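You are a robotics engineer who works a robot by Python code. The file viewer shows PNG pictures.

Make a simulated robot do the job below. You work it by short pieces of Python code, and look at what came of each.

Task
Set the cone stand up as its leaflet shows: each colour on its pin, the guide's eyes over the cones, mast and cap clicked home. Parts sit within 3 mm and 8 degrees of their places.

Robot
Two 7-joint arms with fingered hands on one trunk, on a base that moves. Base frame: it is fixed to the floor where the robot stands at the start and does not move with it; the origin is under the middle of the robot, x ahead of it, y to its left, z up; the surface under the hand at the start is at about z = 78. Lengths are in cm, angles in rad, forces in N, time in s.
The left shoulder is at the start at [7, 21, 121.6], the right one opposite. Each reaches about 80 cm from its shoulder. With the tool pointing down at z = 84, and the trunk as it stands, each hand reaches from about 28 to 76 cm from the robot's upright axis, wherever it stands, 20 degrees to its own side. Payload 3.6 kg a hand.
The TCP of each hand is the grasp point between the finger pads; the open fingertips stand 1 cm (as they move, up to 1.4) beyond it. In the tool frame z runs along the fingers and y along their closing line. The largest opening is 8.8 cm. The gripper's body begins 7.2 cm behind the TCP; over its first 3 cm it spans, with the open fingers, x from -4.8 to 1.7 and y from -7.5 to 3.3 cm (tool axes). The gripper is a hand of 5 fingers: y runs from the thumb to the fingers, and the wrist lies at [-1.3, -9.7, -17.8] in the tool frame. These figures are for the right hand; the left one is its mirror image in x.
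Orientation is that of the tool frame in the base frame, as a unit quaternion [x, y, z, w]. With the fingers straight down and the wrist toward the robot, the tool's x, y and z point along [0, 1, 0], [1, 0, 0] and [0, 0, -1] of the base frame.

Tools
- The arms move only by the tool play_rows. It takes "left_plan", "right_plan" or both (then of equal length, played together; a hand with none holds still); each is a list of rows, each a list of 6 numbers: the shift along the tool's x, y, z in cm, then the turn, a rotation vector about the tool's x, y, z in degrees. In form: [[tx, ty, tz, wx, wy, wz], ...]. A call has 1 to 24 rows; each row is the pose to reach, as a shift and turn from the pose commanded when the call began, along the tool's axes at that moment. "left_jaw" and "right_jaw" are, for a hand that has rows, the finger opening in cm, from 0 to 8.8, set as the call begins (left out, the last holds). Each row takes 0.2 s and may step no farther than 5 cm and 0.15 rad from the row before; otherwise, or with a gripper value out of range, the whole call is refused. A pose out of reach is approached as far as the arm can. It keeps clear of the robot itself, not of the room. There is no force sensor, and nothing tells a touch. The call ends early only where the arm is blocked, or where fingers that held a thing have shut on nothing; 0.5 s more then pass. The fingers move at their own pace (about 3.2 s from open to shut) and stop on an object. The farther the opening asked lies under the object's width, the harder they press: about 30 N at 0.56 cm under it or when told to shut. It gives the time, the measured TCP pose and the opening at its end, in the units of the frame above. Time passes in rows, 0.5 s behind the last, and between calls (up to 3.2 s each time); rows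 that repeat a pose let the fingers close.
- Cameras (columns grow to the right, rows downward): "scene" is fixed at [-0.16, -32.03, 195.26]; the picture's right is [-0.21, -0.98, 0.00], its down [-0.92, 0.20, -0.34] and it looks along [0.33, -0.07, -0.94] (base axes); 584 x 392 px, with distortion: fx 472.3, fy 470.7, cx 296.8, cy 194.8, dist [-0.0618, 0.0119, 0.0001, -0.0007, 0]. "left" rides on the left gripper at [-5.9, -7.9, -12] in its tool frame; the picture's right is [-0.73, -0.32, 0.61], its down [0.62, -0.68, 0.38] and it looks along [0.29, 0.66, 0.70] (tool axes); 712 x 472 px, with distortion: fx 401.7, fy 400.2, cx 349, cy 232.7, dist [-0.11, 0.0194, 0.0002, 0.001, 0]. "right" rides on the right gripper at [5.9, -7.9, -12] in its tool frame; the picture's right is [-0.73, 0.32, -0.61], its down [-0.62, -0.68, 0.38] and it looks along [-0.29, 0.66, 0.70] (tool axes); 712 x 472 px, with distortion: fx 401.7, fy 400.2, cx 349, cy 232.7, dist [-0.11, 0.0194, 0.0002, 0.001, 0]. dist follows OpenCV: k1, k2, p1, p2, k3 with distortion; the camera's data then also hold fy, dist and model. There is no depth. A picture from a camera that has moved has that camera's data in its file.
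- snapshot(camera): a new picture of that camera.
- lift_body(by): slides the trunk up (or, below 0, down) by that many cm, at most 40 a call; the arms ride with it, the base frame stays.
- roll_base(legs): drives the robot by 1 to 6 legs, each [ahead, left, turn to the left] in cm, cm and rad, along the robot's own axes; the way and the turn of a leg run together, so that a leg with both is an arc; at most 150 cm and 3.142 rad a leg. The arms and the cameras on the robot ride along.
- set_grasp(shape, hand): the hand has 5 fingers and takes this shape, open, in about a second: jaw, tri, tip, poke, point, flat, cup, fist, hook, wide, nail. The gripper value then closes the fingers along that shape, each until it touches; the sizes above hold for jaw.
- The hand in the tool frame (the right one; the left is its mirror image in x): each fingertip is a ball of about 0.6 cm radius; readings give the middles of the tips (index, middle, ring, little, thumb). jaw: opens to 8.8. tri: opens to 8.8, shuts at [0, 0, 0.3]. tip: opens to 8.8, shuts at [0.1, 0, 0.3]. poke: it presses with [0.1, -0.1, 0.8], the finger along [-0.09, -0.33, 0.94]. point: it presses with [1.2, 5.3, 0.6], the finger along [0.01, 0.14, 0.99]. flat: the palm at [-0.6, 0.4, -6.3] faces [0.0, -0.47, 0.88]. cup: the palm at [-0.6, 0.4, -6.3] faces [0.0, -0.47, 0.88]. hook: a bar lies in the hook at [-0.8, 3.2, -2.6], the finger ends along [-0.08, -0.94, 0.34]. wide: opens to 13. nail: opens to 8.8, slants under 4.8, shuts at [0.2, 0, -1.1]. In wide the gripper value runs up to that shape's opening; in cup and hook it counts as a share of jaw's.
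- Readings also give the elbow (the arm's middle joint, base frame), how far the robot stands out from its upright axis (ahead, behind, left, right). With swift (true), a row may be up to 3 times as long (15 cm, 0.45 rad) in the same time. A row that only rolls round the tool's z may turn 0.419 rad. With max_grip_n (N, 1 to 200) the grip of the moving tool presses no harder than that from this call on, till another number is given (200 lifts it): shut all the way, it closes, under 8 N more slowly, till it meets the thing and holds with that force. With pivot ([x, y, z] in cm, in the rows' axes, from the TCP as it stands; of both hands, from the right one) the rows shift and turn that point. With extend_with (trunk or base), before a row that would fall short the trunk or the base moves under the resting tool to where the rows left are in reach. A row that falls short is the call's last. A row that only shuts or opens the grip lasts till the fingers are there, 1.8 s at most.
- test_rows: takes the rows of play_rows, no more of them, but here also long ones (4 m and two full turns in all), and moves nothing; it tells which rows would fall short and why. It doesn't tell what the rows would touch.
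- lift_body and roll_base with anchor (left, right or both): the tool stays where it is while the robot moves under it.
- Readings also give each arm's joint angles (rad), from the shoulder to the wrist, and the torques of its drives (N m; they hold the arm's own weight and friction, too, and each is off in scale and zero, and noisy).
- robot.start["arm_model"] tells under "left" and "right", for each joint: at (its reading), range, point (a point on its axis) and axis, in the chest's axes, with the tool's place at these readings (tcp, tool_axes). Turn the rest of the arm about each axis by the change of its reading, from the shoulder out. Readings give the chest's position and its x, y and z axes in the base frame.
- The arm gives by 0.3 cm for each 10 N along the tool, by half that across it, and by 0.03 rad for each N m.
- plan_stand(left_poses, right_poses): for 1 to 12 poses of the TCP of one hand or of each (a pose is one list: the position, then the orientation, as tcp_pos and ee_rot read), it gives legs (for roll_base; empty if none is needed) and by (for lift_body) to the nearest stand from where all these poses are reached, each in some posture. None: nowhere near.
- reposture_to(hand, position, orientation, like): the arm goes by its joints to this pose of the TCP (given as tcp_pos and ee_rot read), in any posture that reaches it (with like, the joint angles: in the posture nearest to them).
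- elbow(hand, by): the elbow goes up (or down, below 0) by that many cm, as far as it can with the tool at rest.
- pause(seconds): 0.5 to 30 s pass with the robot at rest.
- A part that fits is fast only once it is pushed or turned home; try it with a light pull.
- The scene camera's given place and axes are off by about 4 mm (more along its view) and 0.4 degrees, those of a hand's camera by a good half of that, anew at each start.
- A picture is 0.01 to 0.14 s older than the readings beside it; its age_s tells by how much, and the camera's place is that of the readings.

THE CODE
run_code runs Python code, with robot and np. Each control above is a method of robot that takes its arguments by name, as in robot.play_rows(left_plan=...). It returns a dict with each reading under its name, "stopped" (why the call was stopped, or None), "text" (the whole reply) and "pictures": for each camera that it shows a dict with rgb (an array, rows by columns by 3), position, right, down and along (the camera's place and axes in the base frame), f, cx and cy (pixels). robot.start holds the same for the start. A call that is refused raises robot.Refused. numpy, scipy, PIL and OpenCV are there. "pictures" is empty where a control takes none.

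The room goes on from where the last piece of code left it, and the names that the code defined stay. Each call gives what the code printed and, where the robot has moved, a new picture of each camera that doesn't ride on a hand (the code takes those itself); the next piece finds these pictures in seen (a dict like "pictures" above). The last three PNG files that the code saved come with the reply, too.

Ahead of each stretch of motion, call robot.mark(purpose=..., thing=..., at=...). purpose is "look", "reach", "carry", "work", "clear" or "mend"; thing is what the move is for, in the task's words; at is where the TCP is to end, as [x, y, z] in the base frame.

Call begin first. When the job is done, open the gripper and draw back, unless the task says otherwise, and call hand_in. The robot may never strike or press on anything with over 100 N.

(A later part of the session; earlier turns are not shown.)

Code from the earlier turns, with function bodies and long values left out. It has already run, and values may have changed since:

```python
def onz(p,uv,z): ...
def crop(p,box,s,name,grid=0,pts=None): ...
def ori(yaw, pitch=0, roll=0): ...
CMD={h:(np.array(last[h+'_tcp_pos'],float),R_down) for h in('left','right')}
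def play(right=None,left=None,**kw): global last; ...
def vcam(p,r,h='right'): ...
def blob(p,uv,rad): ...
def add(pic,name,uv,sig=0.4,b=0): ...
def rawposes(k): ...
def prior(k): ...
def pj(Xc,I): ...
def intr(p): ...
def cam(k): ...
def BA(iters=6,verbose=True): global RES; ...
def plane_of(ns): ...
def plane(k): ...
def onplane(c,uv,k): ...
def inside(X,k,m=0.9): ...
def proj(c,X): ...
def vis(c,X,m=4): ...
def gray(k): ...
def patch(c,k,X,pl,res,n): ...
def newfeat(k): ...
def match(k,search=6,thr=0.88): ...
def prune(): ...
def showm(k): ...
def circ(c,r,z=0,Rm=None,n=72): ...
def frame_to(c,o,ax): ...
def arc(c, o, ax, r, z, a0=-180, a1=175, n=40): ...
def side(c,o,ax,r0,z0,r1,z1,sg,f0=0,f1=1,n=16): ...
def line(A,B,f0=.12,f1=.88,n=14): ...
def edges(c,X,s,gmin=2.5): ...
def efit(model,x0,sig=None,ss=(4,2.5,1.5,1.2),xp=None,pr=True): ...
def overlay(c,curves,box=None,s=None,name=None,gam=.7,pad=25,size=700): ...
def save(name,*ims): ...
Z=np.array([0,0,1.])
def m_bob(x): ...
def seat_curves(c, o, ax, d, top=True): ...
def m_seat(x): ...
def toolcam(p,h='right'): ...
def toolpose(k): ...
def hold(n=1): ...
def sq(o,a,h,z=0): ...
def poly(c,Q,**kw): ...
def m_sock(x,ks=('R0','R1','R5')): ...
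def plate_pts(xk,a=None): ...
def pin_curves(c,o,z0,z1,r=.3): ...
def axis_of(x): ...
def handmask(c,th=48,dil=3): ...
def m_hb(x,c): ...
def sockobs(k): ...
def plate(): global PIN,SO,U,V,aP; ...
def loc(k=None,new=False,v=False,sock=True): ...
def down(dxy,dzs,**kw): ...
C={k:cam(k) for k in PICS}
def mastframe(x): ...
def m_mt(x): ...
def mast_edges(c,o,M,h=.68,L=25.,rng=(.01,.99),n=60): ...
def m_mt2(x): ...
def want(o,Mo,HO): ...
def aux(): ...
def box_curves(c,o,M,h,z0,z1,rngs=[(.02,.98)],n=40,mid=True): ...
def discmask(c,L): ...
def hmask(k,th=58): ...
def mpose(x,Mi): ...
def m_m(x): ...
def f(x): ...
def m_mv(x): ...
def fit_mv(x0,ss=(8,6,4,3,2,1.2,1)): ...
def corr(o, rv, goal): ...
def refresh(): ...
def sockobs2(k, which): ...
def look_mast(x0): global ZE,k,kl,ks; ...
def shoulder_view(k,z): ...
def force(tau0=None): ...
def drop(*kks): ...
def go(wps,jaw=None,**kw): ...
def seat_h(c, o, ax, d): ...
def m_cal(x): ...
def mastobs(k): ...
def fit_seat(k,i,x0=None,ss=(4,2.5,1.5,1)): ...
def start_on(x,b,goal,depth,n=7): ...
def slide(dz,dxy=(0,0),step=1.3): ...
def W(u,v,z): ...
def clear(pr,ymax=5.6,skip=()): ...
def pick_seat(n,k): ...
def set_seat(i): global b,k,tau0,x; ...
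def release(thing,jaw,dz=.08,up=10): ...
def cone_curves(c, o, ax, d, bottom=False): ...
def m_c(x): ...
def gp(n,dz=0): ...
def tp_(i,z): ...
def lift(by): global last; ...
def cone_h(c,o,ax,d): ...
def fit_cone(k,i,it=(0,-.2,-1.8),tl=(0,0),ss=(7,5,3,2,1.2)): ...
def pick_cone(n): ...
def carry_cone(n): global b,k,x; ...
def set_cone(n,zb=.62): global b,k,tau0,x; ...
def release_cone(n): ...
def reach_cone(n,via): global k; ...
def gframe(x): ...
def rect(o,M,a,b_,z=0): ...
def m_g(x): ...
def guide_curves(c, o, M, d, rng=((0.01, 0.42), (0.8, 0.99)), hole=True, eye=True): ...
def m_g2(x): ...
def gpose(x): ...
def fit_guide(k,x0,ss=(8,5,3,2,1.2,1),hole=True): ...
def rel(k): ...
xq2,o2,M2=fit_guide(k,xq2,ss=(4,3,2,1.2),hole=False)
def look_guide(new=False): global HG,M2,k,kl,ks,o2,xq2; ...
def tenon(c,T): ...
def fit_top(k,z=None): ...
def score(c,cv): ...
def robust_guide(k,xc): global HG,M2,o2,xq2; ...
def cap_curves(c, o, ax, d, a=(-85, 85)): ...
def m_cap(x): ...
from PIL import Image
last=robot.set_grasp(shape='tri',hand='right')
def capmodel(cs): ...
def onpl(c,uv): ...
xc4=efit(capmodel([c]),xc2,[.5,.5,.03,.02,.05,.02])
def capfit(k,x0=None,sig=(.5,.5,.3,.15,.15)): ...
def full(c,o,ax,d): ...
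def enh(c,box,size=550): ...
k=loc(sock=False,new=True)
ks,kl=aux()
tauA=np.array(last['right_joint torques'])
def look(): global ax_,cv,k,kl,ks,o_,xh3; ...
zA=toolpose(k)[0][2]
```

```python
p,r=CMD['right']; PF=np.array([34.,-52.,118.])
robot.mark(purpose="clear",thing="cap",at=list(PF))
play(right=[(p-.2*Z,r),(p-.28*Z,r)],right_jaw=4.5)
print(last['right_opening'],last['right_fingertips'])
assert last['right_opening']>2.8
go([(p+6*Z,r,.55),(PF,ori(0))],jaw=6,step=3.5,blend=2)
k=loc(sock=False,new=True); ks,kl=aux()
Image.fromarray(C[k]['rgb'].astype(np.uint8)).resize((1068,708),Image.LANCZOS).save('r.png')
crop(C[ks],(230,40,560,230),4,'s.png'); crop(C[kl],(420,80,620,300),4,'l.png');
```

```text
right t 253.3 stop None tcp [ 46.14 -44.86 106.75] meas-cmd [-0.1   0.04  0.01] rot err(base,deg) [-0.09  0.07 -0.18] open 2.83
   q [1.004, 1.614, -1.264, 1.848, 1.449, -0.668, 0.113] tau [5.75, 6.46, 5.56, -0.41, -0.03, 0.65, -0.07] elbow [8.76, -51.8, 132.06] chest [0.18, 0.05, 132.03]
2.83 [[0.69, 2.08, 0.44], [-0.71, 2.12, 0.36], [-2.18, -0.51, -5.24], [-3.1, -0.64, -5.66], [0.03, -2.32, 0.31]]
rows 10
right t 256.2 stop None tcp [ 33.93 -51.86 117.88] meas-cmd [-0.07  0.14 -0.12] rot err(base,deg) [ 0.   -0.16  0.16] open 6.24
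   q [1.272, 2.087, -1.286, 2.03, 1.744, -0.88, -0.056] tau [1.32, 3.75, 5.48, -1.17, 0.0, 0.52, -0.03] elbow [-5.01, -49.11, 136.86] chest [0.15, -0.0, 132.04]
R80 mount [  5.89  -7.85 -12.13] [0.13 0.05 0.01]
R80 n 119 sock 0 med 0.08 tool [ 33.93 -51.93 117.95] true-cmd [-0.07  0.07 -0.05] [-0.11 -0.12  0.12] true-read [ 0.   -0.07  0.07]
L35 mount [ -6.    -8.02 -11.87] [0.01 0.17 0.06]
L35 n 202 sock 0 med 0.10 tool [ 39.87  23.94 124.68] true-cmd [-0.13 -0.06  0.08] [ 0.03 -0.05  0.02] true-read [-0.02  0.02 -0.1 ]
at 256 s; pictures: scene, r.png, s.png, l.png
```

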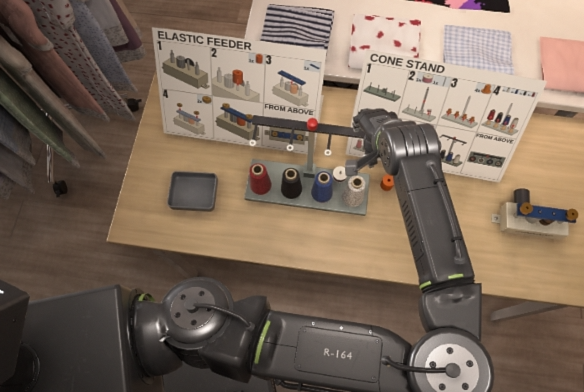

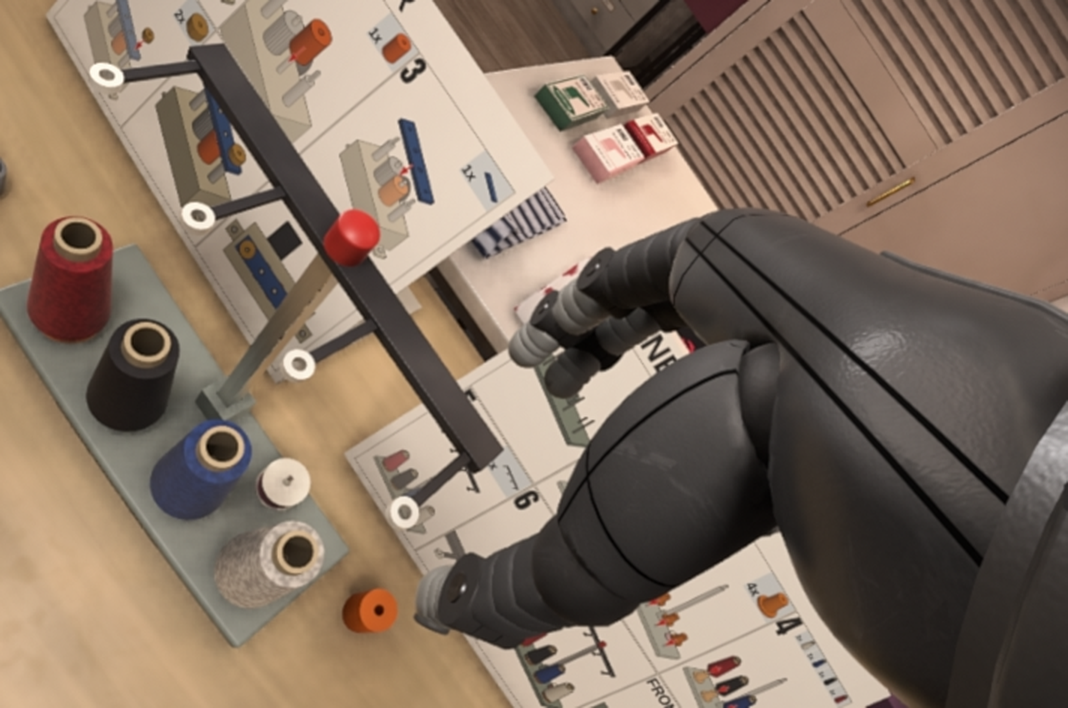

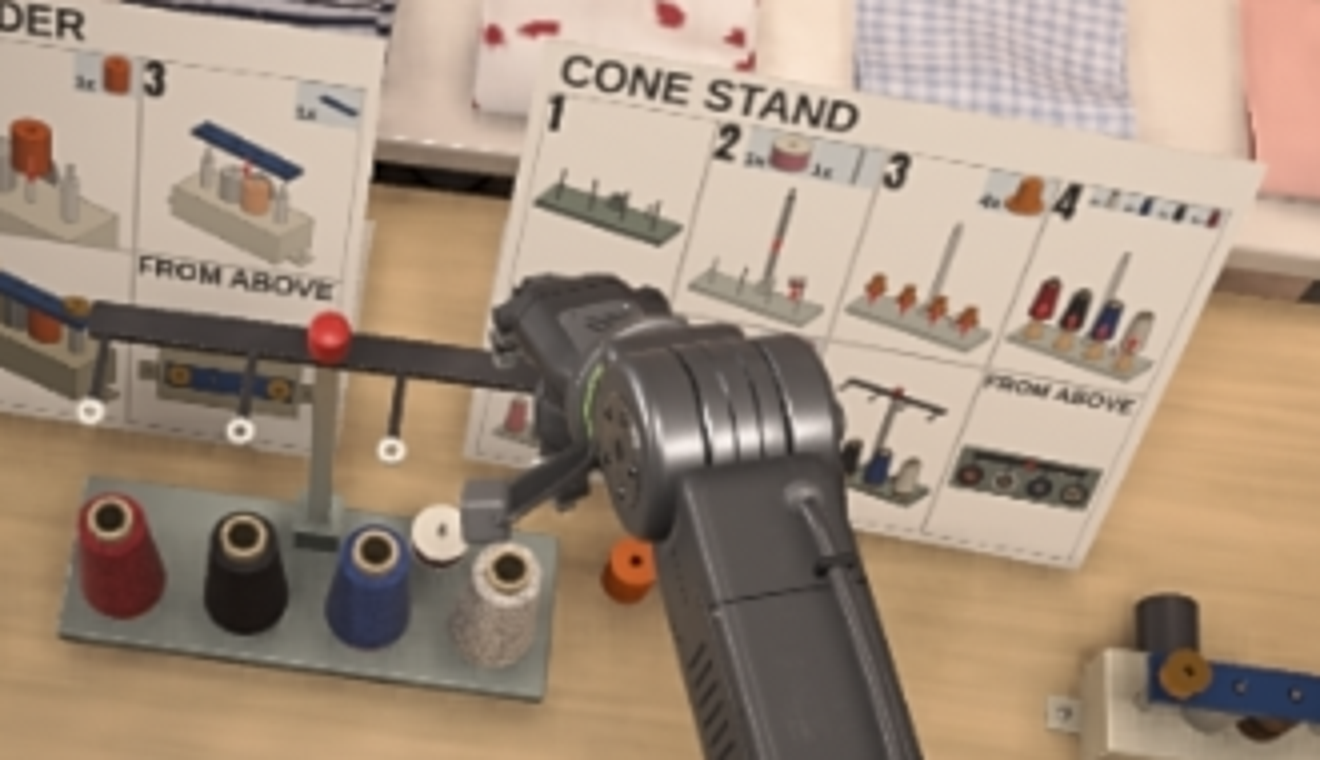

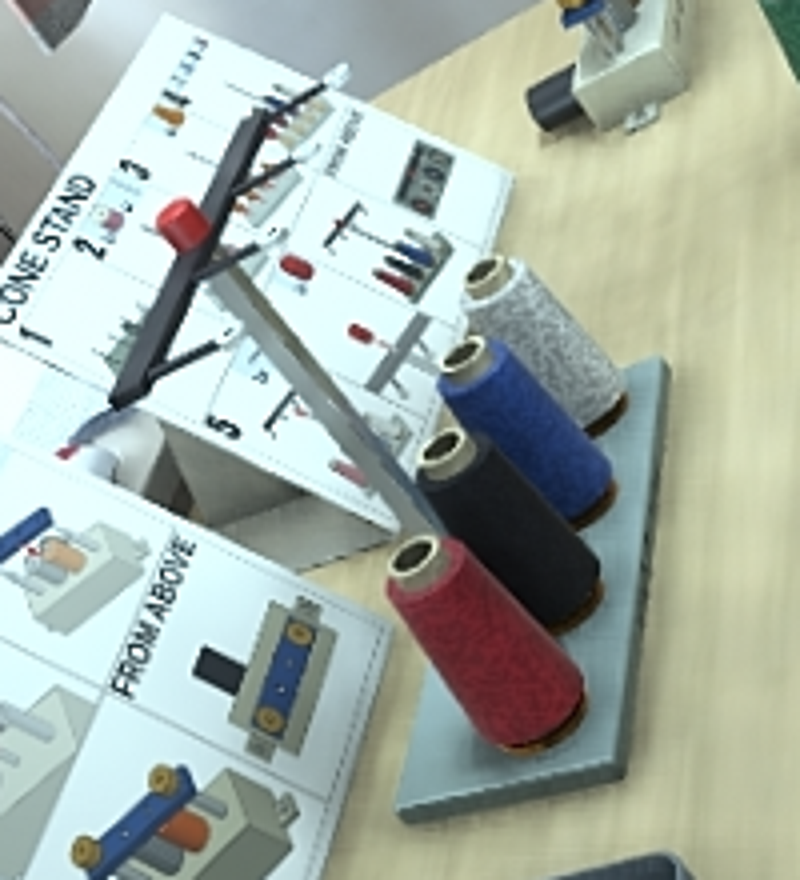

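```python
cs=[C[k],C[kl],C[ks]]
xf=efit(lambda x:sum([cap_curves(c,x,Z,xc4[3:6]) for c in cs[:2]],[]),[46.19,-45.05,105.44],[.3,.3,.3]); print('cap',xf)
robust_guide(k,[46.17,-45.10,105.42,0,0,0]); print('guide',o2,np.degrees(xq2[3:6]))
print('PIN',PIN)
def tri_(obs):
    A=np.zeros((3,3)); b=np.zeros(3)
    for c,uv in obs:
        a=onz(c,uv,78.); d=onz(c,uv,100.)-a; d/=np.linalg.norm(d); M_=np.eye(3)-np.outer(d,d); A+=M_; b+=M_@a
    return np.linalg.solve(A,b)
rr=[(79,238),(147,342),(222,447),(296,552)]; ll=[(415,556),(442,447),(464,353),(486,270)]
eyes=[(107,74),(199,215),(298,365),(404,512)]
for i in range(4):
    X=tri_([(C[k],(np.array(rr[i])+.5)/1.5-.5),(C[kl],(np.array(ll[i])+.5)/4-.5+[420,80])]); E=onz(C[k],(np.array(eyes[i])+.5)/1.5-.5,105.2)
    print(i,'cone top',X,'eye',E)
a=robot.start['pictures']['scene']['rgb']; b=C[ks]['rgb'].astype(np.uint8)
Image.fromarray(np.vstack([a[10:300,90:],b[10:300,90:]])).resize((988,1160),Image.LANCZOS).save('s.png')
```

```text
fit [46.135, -45.059, 105.454] sd [0.014, 0.007, 0.015] n 119 / 128 mad 0.26
cap [ 46.14 -45.06 105.45]
score 159
fit [46.194, -45.117, 105.371, -0.001, -0.01, -0.002] sd [0.01, 0.006, 0.012, 0.002, 0.002, 0.001] n 160 / 166 mad 0.17
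in tool [ 6.82 12.25 12.59] rot [ 0.55  0.11 -0.1 ] tips in bar frame [[8.62, -6.01, 12.27], [10.02, -5.47, 12.3], [11.79, -12.56, 12.44]]
guide [ 46.19 -45.12 105.37] [-0.09 -0.56 -0.1 ]
PIN {1: array([ 44.99, -31.87,  88.06]), 2: array([ 42.28, -39.39,  88.06]), 3: array([ 39.57, -46.92,  88.06]), 4: array([ 36.86, -54.45,  88.06]), 's': array([ 43.49, -52.58,  82.96])}
0 cone top [ 44.9  -31.9   90.96] eye [ 45.12 -31.86 105.2 ]
1 cone top [ 42.14 -39.38  91.06] eye [ 42.38 -39.43 105.2 ]
2 cone top [ 39.52 -46.91  91.08] eye [ 39.51 -46.96 105.2 ]
3 cone top [ 36.73 -54.32  91.04] eye [ 36.82 -54.49 105.2 ]
at 256 s; pictures: s.png
```

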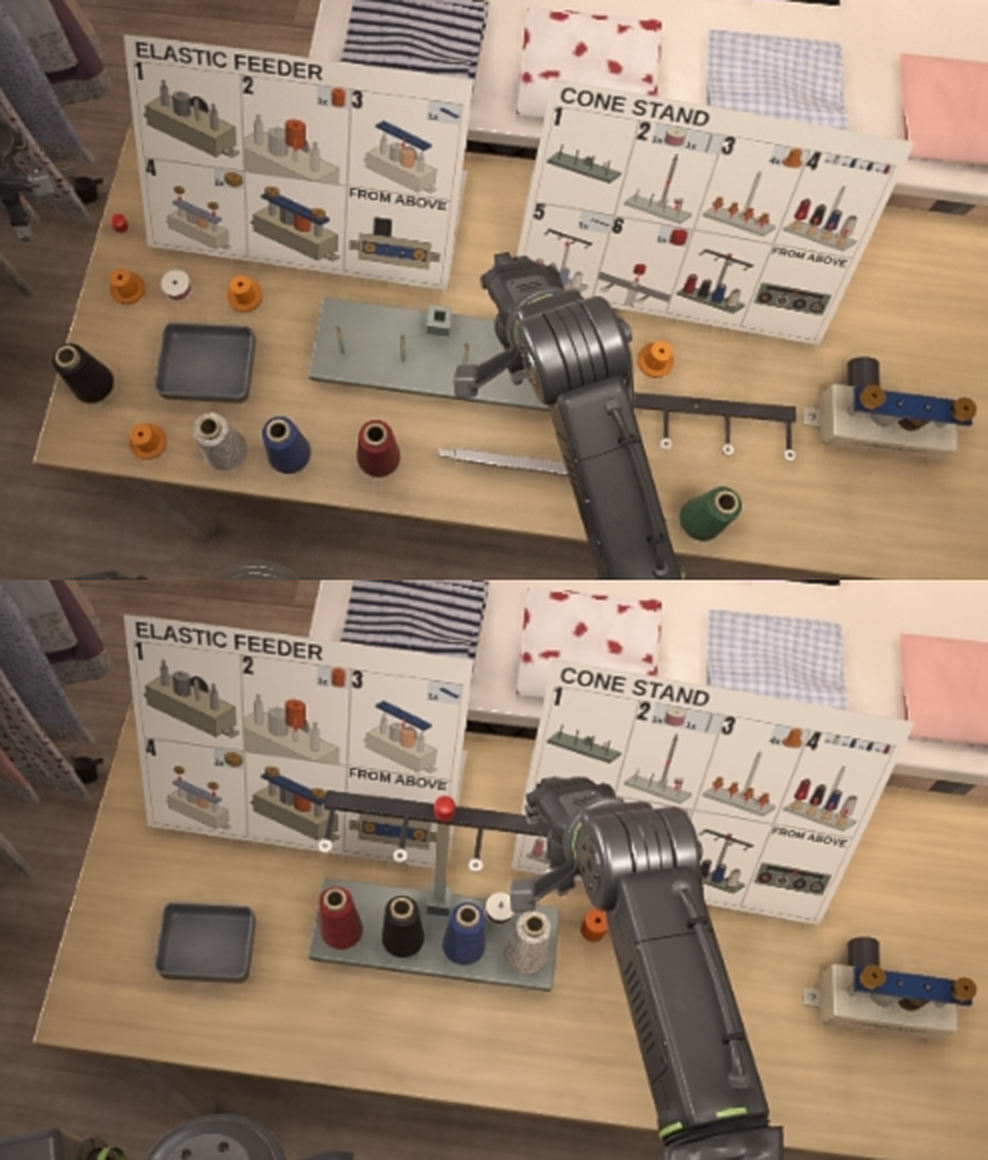

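Request:
hand_in()

```text
Handed in.
```

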